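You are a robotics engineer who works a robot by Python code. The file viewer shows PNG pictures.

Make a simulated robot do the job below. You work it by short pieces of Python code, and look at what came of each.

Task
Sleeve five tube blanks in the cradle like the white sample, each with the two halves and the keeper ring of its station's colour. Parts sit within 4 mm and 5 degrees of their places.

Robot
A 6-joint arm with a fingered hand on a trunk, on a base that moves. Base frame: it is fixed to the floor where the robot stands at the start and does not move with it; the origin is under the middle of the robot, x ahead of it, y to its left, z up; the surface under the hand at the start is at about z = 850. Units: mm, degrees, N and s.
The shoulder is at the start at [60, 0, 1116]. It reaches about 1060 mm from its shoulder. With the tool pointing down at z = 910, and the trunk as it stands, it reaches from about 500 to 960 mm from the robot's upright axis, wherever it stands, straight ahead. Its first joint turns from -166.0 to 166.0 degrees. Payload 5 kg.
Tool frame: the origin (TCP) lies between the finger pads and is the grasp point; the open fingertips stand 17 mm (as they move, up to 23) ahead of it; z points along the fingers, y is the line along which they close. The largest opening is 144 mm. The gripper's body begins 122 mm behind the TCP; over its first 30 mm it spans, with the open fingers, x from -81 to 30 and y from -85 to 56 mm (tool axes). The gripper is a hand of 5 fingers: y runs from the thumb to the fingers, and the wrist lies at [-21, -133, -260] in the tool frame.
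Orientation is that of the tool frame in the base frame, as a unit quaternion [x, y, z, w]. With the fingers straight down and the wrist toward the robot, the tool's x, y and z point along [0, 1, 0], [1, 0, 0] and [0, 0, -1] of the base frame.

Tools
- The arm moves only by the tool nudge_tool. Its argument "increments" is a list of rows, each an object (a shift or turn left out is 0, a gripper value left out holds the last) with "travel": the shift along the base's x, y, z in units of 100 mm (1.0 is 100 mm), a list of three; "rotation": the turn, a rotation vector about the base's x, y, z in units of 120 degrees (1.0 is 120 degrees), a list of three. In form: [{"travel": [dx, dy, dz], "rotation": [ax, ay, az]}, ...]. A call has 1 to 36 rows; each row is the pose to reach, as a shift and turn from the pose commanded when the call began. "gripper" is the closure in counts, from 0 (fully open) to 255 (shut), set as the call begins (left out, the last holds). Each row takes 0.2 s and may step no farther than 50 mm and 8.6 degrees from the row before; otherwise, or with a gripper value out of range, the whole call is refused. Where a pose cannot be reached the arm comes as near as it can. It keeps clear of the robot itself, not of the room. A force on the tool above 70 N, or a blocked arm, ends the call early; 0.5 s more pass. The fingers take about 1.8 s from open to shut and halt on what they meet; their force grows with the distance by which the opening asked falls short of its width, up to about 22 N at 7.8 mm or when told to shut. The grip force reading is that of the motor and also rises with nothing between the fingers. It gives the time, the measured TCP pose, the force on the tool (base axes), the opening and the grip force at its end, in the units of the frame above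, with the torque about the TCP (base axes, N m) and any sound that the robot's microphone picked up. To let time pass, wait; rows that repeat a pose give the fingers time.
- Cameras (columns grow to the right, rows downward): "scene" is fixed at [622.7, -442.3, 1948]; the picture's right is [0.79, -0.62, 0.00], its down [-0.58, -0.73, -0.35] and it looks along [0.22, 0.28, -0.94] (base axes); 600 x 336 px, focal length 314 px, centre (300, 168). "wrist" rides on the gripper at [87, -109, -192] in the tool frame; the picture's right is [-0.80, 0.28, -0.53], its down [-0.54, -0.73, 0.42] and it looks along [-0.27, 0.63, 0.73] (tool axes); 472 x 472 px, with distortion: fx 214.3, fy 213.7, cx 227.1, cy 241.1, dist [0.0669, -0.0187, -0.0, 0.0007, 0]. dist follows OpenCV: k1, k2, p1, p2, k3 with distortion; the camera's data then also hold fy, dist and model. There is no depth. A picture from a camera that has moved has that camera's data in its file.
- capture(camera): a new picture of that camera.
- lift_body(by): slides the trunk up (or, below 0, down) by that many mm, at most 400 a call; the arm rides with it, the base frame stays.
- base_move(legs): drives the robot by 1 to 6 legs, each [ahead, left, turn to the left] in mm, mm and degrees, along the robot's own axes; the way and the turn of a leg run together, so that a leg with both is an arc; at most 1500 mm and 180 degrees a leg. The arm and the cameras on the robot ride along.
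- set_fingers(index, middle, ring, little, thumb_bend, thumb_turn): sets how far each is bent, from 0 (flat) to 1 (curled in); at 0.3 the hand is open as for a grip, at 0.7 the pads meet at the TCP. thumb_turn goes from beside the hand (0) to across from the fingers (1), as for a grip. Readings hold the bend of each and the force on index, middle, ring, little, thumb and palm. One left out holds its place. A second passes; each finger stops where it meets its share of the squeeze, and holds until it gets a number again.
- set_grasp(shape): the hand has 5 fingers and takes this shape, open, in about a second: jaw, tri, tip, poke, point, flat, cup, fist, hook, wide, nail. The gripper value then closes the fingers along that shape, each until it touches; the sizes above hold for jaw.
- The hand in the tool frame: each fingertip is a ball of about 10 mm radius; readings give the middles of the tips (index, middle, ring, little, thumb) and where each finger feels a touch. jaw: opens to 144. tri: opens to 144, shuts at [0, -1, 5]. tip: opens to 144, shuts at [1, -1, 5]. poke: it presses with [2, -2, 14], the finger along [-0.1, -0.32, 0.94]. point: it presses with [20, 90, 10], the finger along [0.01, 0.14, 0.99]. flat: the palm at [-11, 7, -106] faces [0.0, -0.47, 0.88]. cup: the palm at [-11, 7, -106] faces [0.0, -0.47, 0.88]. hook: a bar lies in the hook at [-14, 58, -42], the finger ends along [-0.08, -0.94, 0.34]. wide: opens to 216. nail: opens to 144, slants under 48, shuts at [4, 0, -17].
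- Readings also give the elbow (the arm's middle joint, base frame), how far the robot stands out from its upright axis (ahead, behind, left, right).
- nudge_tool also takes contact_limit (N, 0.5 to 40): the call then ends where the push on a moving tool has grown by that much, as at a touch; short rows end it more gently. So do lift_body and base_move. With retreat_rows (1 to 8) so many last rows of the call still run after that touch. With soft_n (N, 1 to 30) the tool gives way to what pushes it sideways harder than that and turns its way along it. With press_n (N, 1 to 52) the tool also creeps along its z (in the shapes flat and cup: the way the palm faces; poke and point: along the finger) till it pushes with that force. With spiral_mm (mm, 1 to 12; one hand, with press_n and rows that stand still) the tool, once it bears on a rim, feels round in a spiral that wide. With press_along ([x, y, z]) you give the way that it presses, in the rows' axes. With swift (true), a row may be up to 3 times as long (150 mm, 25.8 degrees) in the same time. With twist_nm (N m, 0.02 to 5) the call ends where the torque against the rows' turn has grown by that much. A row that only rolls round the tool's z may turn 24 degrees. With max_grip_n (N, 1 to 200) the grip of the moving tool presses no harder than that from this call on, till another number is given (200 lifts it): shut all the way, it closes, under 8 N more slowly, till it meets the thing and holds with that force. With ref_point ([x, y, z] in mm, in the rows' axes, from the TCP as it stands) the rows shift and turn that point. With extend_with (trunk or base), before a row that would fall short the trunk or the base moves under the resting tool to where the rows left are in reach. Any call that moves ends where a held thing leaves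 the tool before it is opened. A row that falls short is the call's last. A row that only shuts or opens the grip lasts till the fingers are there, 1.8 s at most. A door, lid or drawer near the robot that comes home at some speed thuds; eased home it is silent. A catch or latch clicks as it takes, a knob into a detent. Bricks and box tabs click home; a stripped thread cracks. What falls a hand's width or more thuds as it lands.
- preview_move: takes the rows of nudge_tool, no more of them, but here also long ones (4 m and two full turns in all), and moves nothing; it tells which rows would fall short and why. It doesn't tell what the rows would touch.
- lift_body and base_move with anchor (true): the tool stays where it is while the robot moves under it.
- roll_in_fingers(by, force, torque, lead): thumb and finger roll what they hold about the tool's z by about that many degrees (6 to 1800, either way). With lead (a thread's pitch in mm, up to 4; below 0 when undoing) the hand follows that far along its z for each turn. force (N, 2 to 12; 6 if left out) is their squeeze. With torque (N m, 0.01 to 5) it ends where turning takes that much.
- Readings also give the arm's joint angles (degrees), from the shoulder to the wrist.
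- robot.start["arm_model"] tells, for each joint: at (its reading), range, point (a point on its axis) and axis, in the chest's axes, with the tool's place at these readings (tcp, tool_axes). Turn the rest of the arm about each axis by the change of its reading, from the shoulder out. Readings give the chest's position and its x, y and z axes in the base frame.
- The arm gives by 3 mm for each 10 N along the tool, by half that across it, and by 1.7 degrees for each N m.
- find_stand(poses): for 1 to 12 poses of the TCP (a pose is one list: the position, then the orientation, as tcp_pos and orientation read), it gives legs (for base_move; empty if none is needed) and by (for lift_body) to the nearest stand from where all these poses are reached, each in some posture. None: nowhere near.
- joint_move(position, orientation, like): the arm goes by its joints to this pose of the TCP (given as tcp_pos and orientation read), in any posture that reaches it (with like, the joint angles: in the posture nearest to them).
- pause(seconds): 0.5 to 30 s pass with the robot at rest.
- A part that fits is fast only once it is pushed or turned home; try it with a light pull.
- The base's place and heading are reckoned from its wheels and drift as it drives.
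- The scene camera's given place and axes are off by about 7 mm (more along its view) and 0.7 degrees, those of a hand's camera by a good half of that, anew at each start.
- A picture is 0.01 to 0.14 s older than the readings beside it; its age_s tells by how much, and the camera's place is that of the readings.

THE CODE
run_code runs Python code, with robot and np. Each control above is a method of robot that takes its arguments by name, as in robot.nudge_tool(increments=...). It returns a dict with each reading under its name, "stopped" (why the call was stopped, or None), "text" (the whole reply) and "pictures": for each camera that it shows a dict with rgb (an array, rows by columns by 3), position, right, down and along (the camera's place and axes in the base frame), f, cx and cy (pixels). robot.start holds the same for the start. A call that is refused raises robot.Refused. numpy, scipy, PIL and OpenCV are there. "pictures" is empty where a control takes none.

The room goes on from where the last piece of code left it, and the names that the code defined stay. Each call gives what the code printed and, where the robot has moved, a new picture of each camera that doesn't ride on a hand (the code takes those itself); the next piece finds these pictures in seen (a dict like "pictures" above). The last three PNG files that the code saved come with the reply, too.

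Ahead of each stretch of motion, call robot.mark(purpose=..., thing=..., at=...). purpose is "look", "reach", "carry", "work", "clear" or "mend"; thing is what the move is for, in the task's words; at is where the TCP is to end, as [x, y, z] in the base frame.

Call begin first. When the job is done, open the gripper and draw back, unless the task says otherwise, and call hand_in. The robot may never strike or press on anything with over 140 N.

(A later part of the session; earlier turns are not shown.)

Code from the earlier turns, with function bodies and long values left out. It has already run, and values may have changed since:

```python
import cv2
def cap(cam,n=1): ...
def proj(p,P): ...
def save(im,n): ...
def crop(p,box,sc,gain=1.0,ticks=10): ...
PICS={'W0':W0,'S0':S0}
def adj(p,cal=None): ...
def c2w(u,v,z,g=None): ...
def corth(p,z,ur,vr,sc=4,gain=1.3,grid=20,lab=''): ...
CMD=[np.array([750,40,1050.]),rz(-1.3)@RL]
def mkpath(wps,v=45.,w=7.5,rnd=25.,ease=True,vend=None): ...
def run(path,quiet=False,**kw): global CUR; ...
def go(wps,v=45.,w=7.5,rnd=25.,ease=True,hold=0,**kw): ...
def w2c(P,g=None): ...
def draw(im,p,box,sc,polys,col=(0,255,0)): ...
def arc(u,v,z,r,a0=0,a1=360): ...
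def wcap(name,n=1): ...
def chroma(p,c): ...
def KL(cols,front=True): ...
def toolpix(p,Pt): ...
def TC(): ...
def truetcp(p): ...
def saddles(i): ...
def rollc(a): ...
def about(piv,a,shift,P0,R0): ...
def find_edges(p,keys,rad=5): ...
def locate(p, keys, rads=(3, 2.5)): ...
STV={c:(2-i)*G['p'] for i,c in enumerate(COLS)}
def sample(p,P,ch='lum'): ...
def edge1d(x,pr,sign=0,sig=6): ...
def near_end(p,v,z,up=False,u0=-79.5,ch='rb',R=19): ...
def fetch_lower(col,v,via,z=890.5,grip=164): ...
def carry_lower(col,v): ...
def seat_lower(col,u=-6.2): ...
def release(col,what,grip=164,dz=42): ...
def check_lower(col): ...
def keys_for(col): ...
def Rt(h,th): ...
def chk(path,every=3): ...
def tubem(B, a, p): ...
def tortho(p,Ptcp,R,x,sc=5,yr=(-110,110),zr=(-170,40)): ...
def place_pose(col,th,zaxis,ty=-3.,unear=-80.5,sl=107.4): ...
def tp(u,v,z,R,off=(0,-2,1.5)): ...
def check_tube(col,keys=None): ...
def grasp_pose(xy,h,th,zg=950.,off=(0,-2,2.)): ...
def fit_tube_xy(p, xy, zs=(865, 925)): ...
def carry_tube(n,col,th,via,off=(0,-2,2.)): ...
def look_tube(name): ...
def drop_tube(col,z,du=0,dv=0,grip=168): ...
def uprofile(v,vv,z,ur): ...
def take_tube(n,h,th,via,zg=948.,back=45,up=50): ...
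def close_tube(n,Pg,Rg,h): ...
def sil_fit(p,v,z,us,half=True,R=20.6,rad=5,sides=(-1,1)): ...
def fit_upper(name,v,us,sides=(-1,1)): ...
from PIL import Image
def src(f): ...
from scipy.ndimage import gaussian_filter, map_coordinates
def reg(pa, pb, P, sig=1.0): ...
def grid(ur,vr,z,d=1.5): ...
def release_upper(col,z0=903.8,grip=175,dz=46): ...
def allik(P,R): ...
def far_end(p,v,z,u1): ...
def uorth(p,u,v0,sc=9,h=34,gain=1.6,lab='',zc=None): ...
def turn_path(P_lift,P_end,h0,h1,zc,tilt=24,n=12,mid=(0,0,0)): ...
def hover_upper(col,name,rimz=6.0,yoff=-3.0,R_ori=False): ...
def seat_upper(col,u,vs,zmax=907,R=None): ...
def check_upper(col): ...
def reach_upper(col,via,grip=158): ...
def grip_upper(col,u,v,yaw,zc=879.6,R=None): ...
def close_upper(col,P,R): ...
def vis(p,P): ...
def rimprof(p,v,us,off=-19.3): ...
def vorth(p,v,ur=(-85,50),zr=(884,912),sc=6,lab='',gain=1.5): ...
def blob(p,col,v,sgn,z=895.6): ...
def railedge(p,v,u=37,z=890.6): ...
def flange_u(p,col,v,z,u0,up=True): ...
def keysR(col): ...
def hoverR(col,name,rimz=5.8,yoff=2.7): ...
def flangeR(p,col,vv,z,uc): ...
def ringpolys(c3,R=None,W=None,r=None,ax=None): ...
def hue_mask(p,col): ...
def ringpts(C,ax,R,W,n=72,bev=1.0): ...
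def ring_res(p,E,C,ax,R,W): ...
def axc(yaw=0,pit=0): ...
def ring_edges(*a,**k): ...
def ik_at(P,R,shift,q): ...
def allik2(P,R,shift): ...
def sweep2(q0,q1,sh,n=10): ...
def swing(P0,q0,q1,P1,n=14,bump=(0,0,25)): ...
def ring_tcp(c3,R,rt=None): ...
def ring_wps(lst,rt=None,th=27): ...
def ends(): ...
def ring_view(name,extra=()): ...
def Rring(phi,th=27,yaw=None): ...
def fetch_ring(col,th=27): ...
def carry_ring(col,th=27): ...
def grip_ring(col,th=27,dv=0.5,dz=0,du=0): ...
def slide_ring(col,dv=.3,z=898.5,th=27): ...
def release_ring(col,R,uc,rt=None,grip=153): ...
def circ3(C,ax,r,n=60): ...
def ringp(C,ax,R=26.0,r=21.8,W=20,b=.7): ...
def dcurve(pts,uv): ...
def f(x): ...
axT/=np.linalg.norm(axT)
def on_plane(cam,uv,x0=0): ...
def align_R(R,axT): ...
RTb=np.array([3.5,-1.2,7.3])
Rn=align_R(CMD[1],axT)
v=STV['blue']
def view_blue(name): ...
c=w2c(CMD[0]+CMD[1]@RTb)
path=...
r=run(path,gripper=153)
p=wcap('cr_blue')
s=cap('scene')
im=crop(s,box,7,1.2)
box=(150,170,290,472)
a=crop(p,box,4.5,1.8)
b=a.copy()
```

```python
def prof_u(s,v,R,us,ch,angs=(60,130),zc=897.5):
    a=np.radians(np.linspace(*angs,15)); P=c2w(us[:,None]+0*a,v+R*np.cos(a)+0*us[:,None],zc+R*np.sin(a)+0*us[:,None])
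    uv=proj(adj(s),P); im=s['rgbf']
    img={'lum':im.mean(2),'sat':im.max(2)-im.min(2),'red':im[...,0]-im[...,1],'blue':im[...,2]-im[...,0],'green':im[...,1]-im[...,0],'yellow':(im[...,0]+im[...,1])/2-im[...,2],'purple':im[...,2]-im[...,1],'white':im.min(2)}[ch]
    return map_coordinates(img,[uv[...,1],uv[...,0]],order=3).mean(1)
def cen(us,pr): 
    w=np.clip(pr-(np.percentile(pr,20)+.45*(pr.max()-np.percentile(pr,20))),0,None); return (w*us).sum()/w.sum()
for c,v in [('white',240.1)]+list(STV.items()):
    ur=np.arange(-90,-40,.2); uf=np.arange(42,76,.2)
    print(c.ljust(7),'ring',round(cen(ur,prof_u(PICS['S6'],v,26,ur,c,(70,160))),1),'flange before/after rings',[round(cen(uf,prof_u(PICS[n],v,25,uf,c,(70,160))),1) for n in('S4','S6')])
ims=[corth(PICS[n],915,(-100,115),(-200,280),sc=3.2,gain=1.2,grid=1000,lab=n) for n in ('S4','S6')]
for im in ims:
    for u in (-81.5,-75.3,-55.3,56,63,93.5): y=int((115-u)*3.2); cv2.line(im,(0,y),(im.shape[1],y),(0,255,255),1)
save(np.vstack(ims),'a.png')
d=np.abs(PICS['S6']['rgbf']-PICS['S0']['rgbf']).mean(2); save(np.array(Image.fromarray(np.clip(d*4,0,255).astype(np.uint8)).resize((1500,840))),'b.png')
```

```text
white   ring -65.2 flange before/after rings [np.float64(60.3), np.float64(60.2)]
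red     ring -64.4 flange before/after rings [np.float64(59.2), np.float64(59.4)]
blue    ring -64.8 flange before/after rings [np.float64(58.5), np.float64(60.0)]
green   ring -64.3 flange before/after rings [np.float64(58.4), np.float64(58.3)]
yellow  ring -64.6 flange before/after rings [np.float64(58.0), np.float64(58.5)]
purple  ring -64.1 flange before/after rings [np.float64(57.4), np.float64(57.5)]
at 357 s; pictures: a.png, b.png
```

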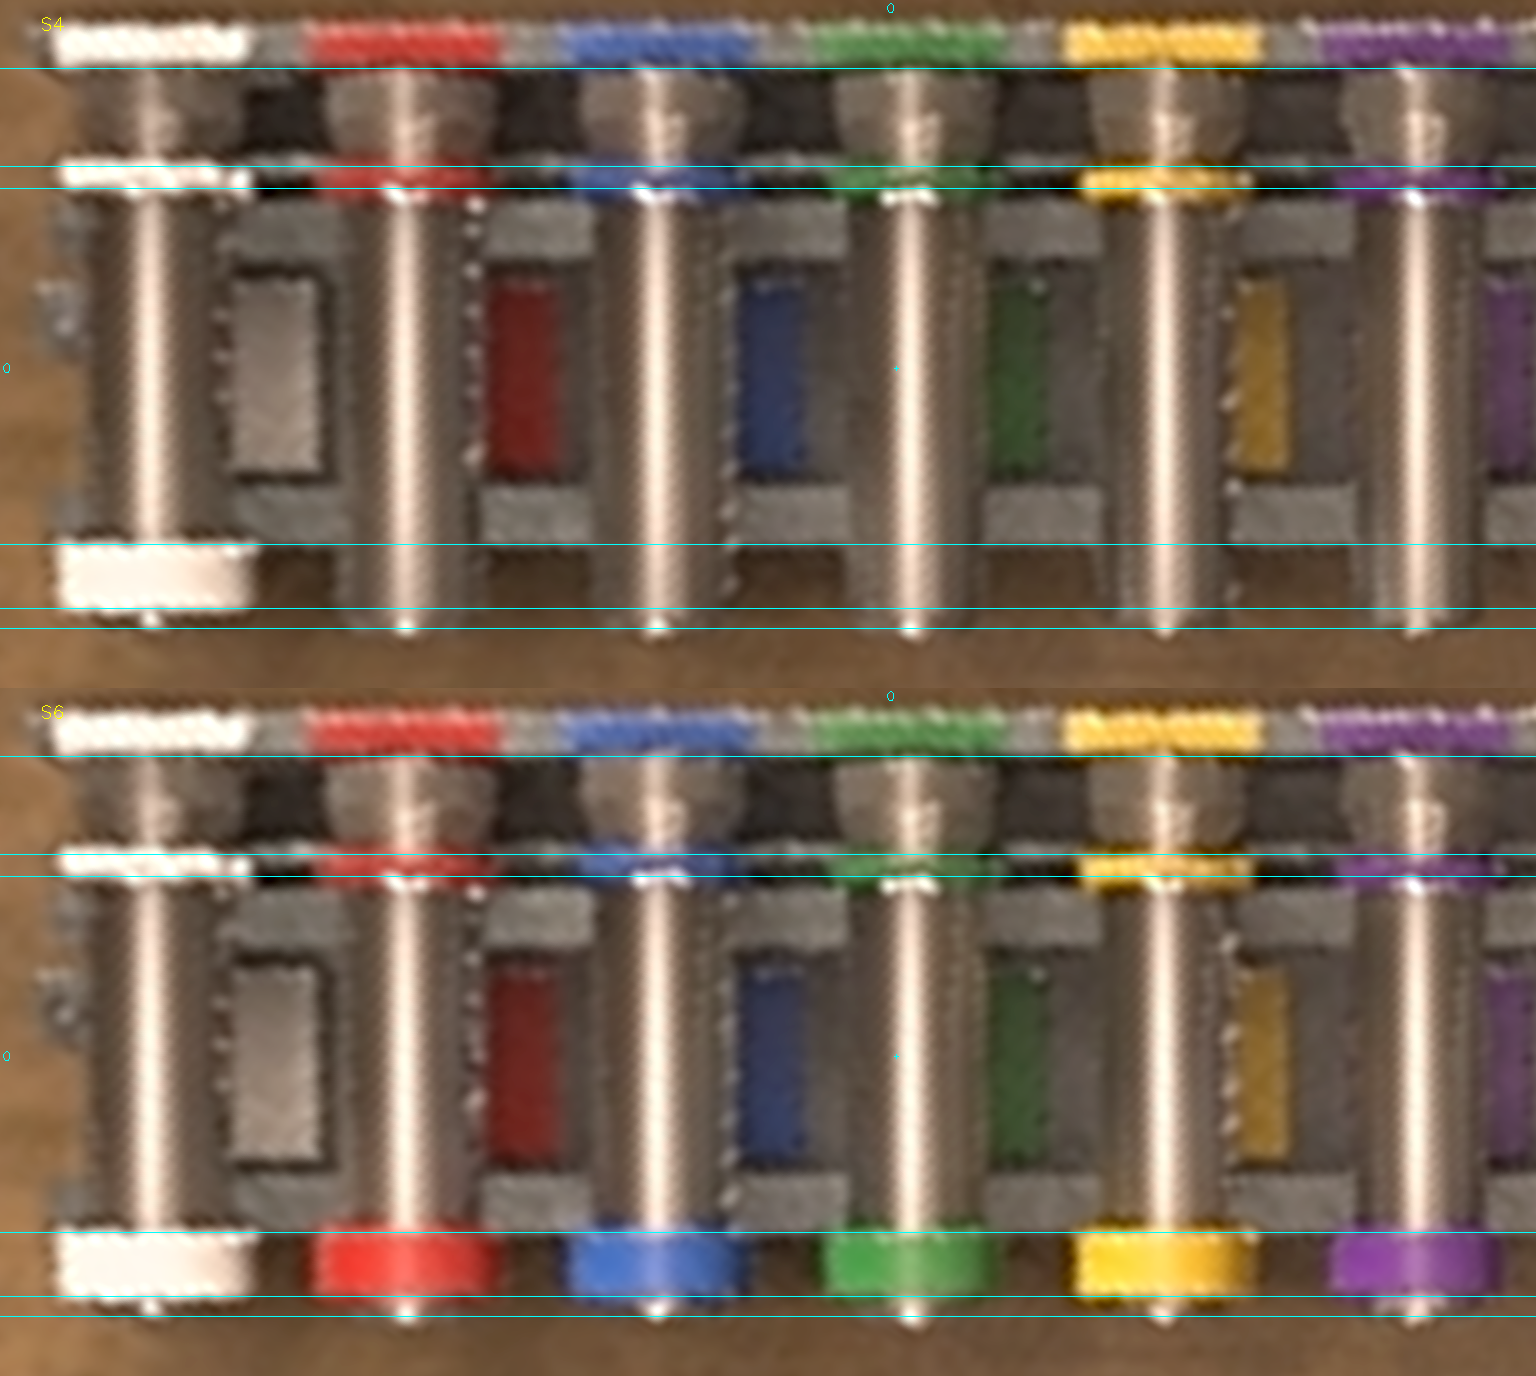

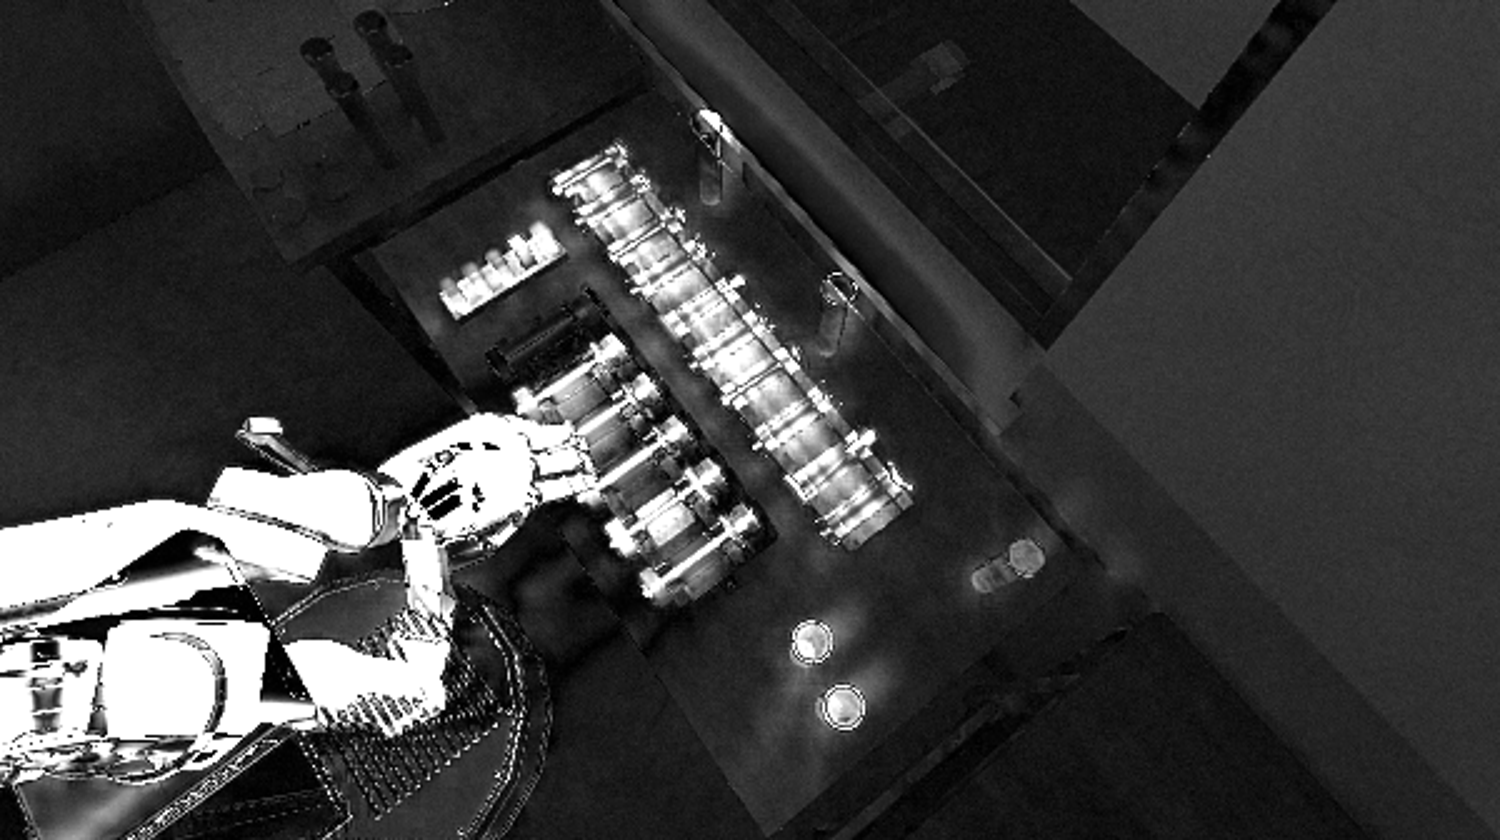

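```python
import inspect
print(CMD)
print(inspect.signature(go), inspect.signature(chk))
r=robot.capture(camera='scene')
from PIL import Image
im=r['pictures']['scene']['rgb']
Image.fromarray(im.astype('uint8')).resize((1800,1008),Image.LANCZOS).save('final_scene.png')
print(r['text'][:1500])
r2=robot.capture(camera='wrist')
Image.fromarray(r2['pictures']['wrist']['rgb'].astype('uint8')).resize((944,944),Image.LANCZOS).save('final_wrist.png')
```

```text
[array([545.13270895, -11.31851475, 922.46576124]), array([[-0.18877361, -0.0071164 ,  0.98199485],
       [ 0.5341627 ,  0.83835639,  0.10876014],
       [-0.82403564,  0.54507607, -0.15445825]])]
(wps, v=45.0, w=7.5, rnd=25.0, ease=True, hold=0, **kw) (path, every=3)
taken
at 357 s; pictures: final_scene.png, final_wrist.png
```

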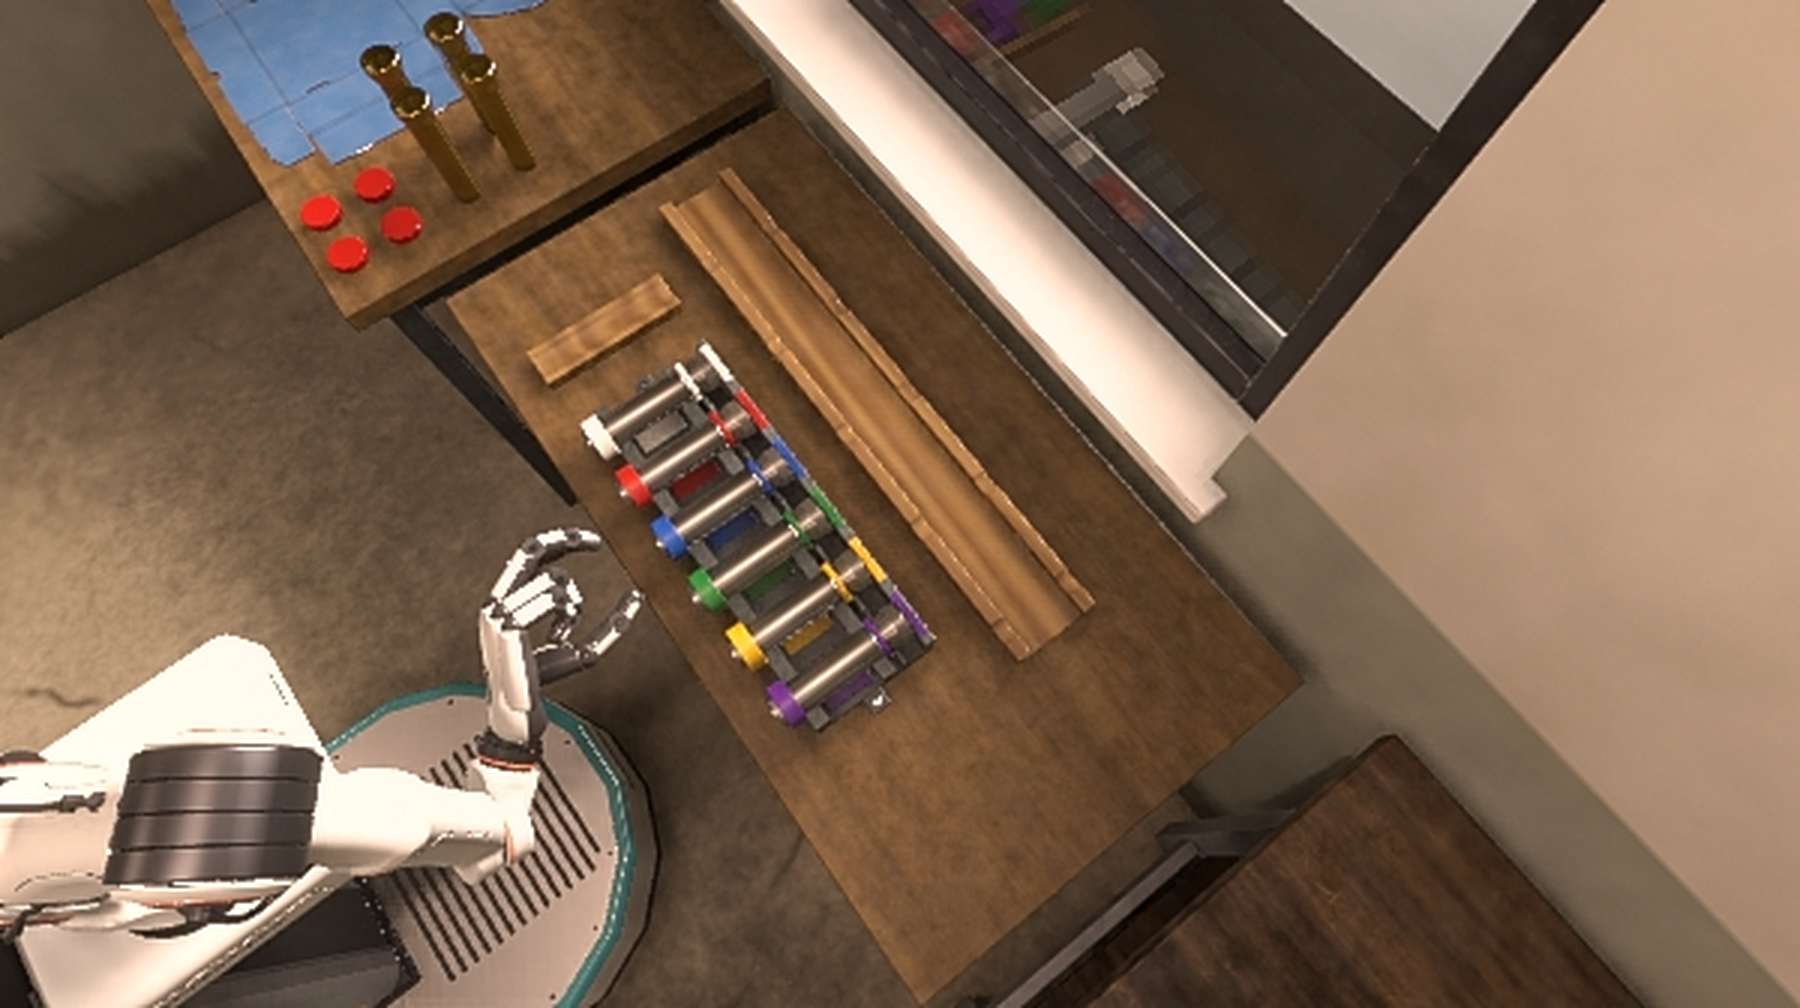

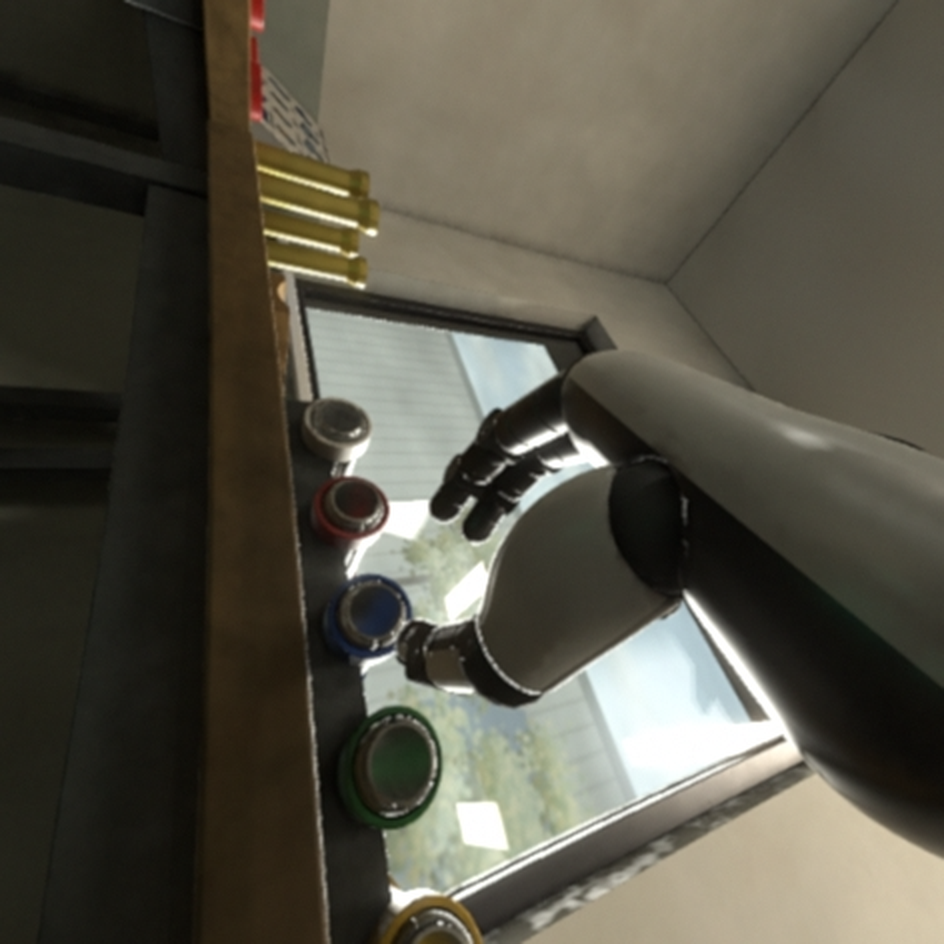

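```python
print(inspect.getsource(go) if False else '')
rows=[{"travel":[-0.10*k/4,0,0.9*k/4]} for k in range(1,5)]
r=robot.preview_move(increments=rows); print(r['text'])
try:
    p=mkpath([(CMD[0]+np.array([-10,0,90]),None)])
    print(chk(p,every=1))
except Exception as e: print('err',e)
```

```text
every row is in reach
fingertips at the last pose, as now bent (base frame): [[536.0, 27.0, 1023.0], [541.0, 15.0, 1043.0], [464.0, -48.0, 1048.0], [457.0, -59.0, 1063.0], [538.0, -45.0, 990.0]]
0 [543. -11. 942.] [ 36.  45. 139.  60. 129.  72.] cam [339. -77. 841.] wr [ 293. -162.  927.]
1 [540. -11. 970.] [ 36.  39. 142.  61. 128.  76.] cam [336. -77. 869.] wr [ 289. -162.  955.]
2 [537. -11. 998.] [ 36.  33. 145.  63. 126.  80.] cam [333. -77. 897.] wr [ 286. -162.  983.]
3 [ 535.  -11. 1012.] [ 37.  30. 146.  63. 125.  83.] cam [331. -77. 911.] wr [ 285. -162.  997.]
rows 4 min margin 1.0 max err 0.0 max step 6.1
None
at 357 s; pictures: scene
```

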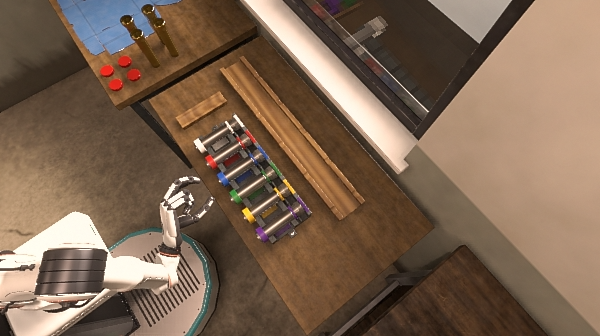

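```python
tgt=CMD[0]+np.array([-8,0,72])
robot.mark(purpose='clear',thing='the sleeved tube blanks in the cradle',at=[float(x) for x in tgt])
r=go([(tgt,None)],v=25,gripper=0)
try: print(r['text'][:900])
except Exception as e: print(r)
r=robot.capture(camera='scene')
im=r['pictures']['scene']['rgb']
Image.fromarray(im[90:260,150:340].astype('uint8')).resize((1330,1190),Image.LANCZOS).save('final_scene.png')
```

```text
t 358.3 tcp [536.5, -13.0, 995.2] q [0.178, 0.738, 0.222, 0.611] F [-0.6, 0.6, 0.1] T [0.0, 0.03, -0.02] w 136.5 gf 0.0 stop None
   J [36.7, 33.7, 0.0, 144.4, 61.8, 126.6, 79.7] ff [0.0, 0.1, 0.1, 0.1, 0.1, 0.0] tips [[12.8, 81.3, 4.4], [-12.1, 81.7, 5.8], [-35.2, -10.0, -77.8], [-52.2, -11.0, -87.6], [-1.3, -83.2, 3.2]]
   err [-0.6 -1.7  0.7] [ 0.05 -0.03  0.08] uvz [-150.1   76.3  995.2] 
time_s: 358.3
tcp_pos: [536.5, -13.0, 995.2]
orientation: [0.178, 0.738, 0.222, 0.611]
force: [-0.6, 0.6, 0.1]
torque: [0.0, 0.03, -0.02]
width: 136.5
gripper_force: 0.0
shape: tri
bend: [0.3, 0.3, 0.95, 0.96, 0.33, 0.97]
finger forces: [0.0, 0.1, 0.1, 0.1, 0.1, 0.0]
fingertips: [[12.8, 81.3, 4.4], [-12.1, 81.7, 5.8], [-35.2, -10.0, -77.8], [-52.2, -11.0, -87.6], [-1.3, -83.2, 3.2]]
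joint angles: [36.7, 33.7, 0.0, 144.4, 61.8, 126.6, 79.7]
elbow: [241.4, -136.3, 1390.4]
joints allow a turn about the tool's z of: [20.0, -40.0]
trunk travel left (down, up): [-525.0, 65.0]
robot x, y, heading: [-0.9, 1.6, 0.1]
stands out: [559.0, 319.0, 319.0, 319.0]
chest position: [-0.0, 2.6, 1115.3]
chest axes: [[1.0, 0.0044, -0.0006], [-0.0044, 1.0, 0.0001], [0.0006, -0.0001, 1.0]]
at 358 s; pictures: scene, final_scene.png
```

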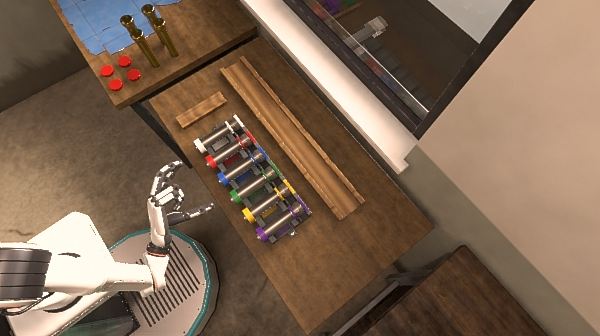

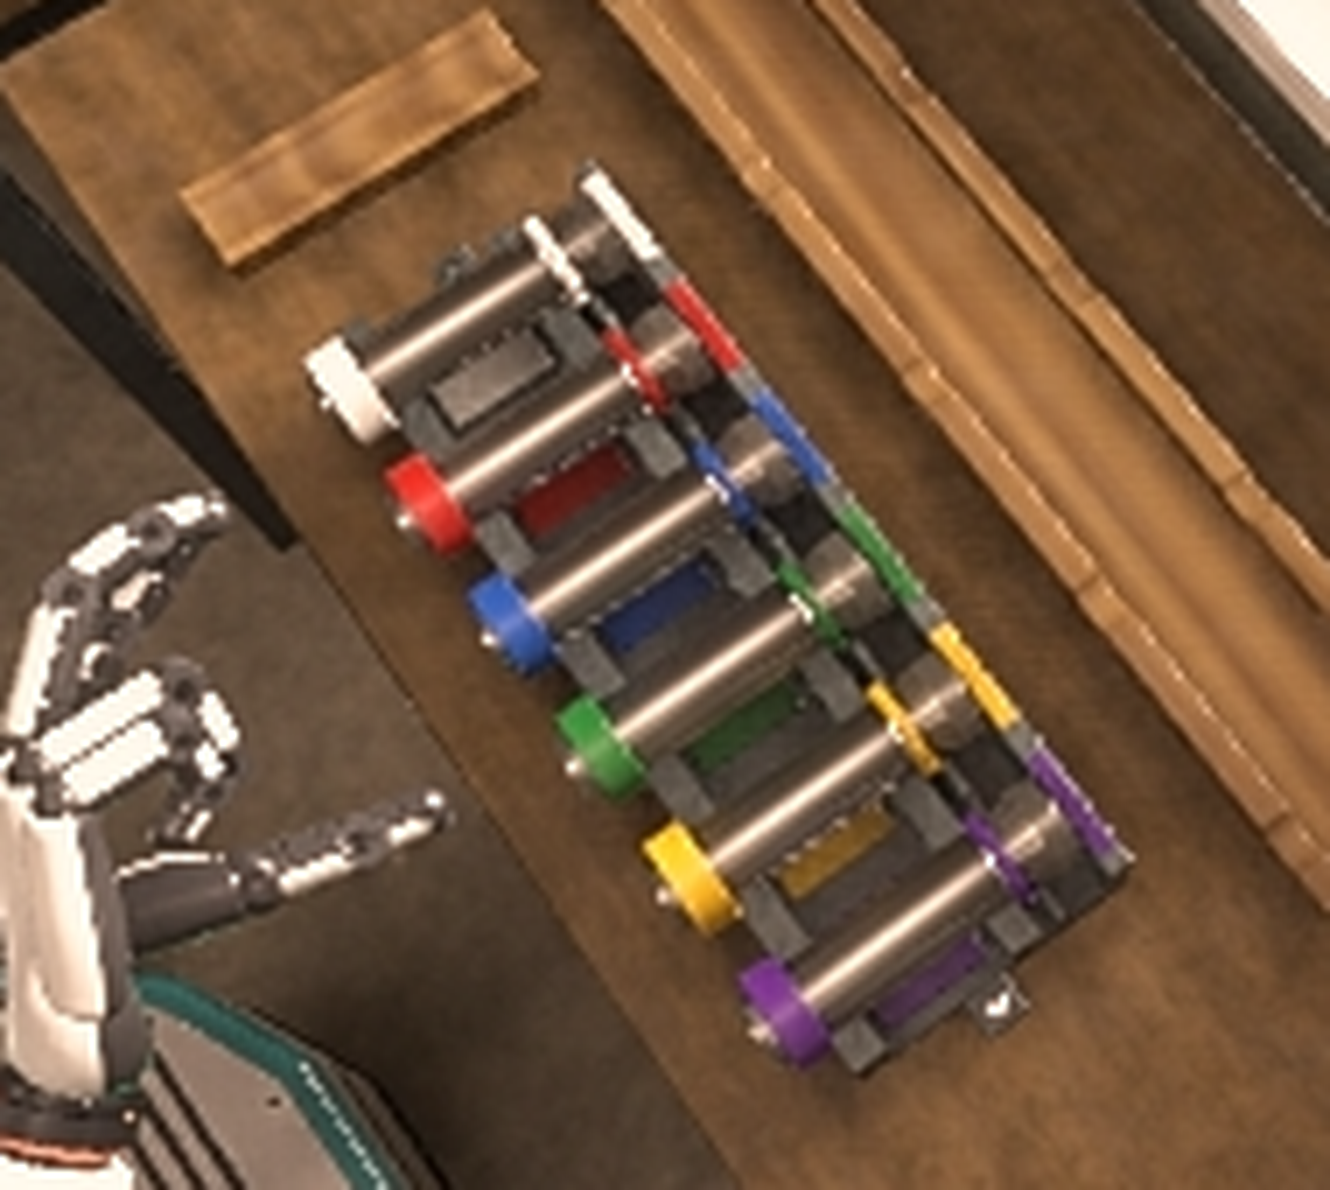

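Request:
hand_in()

```text
Handed in.
```

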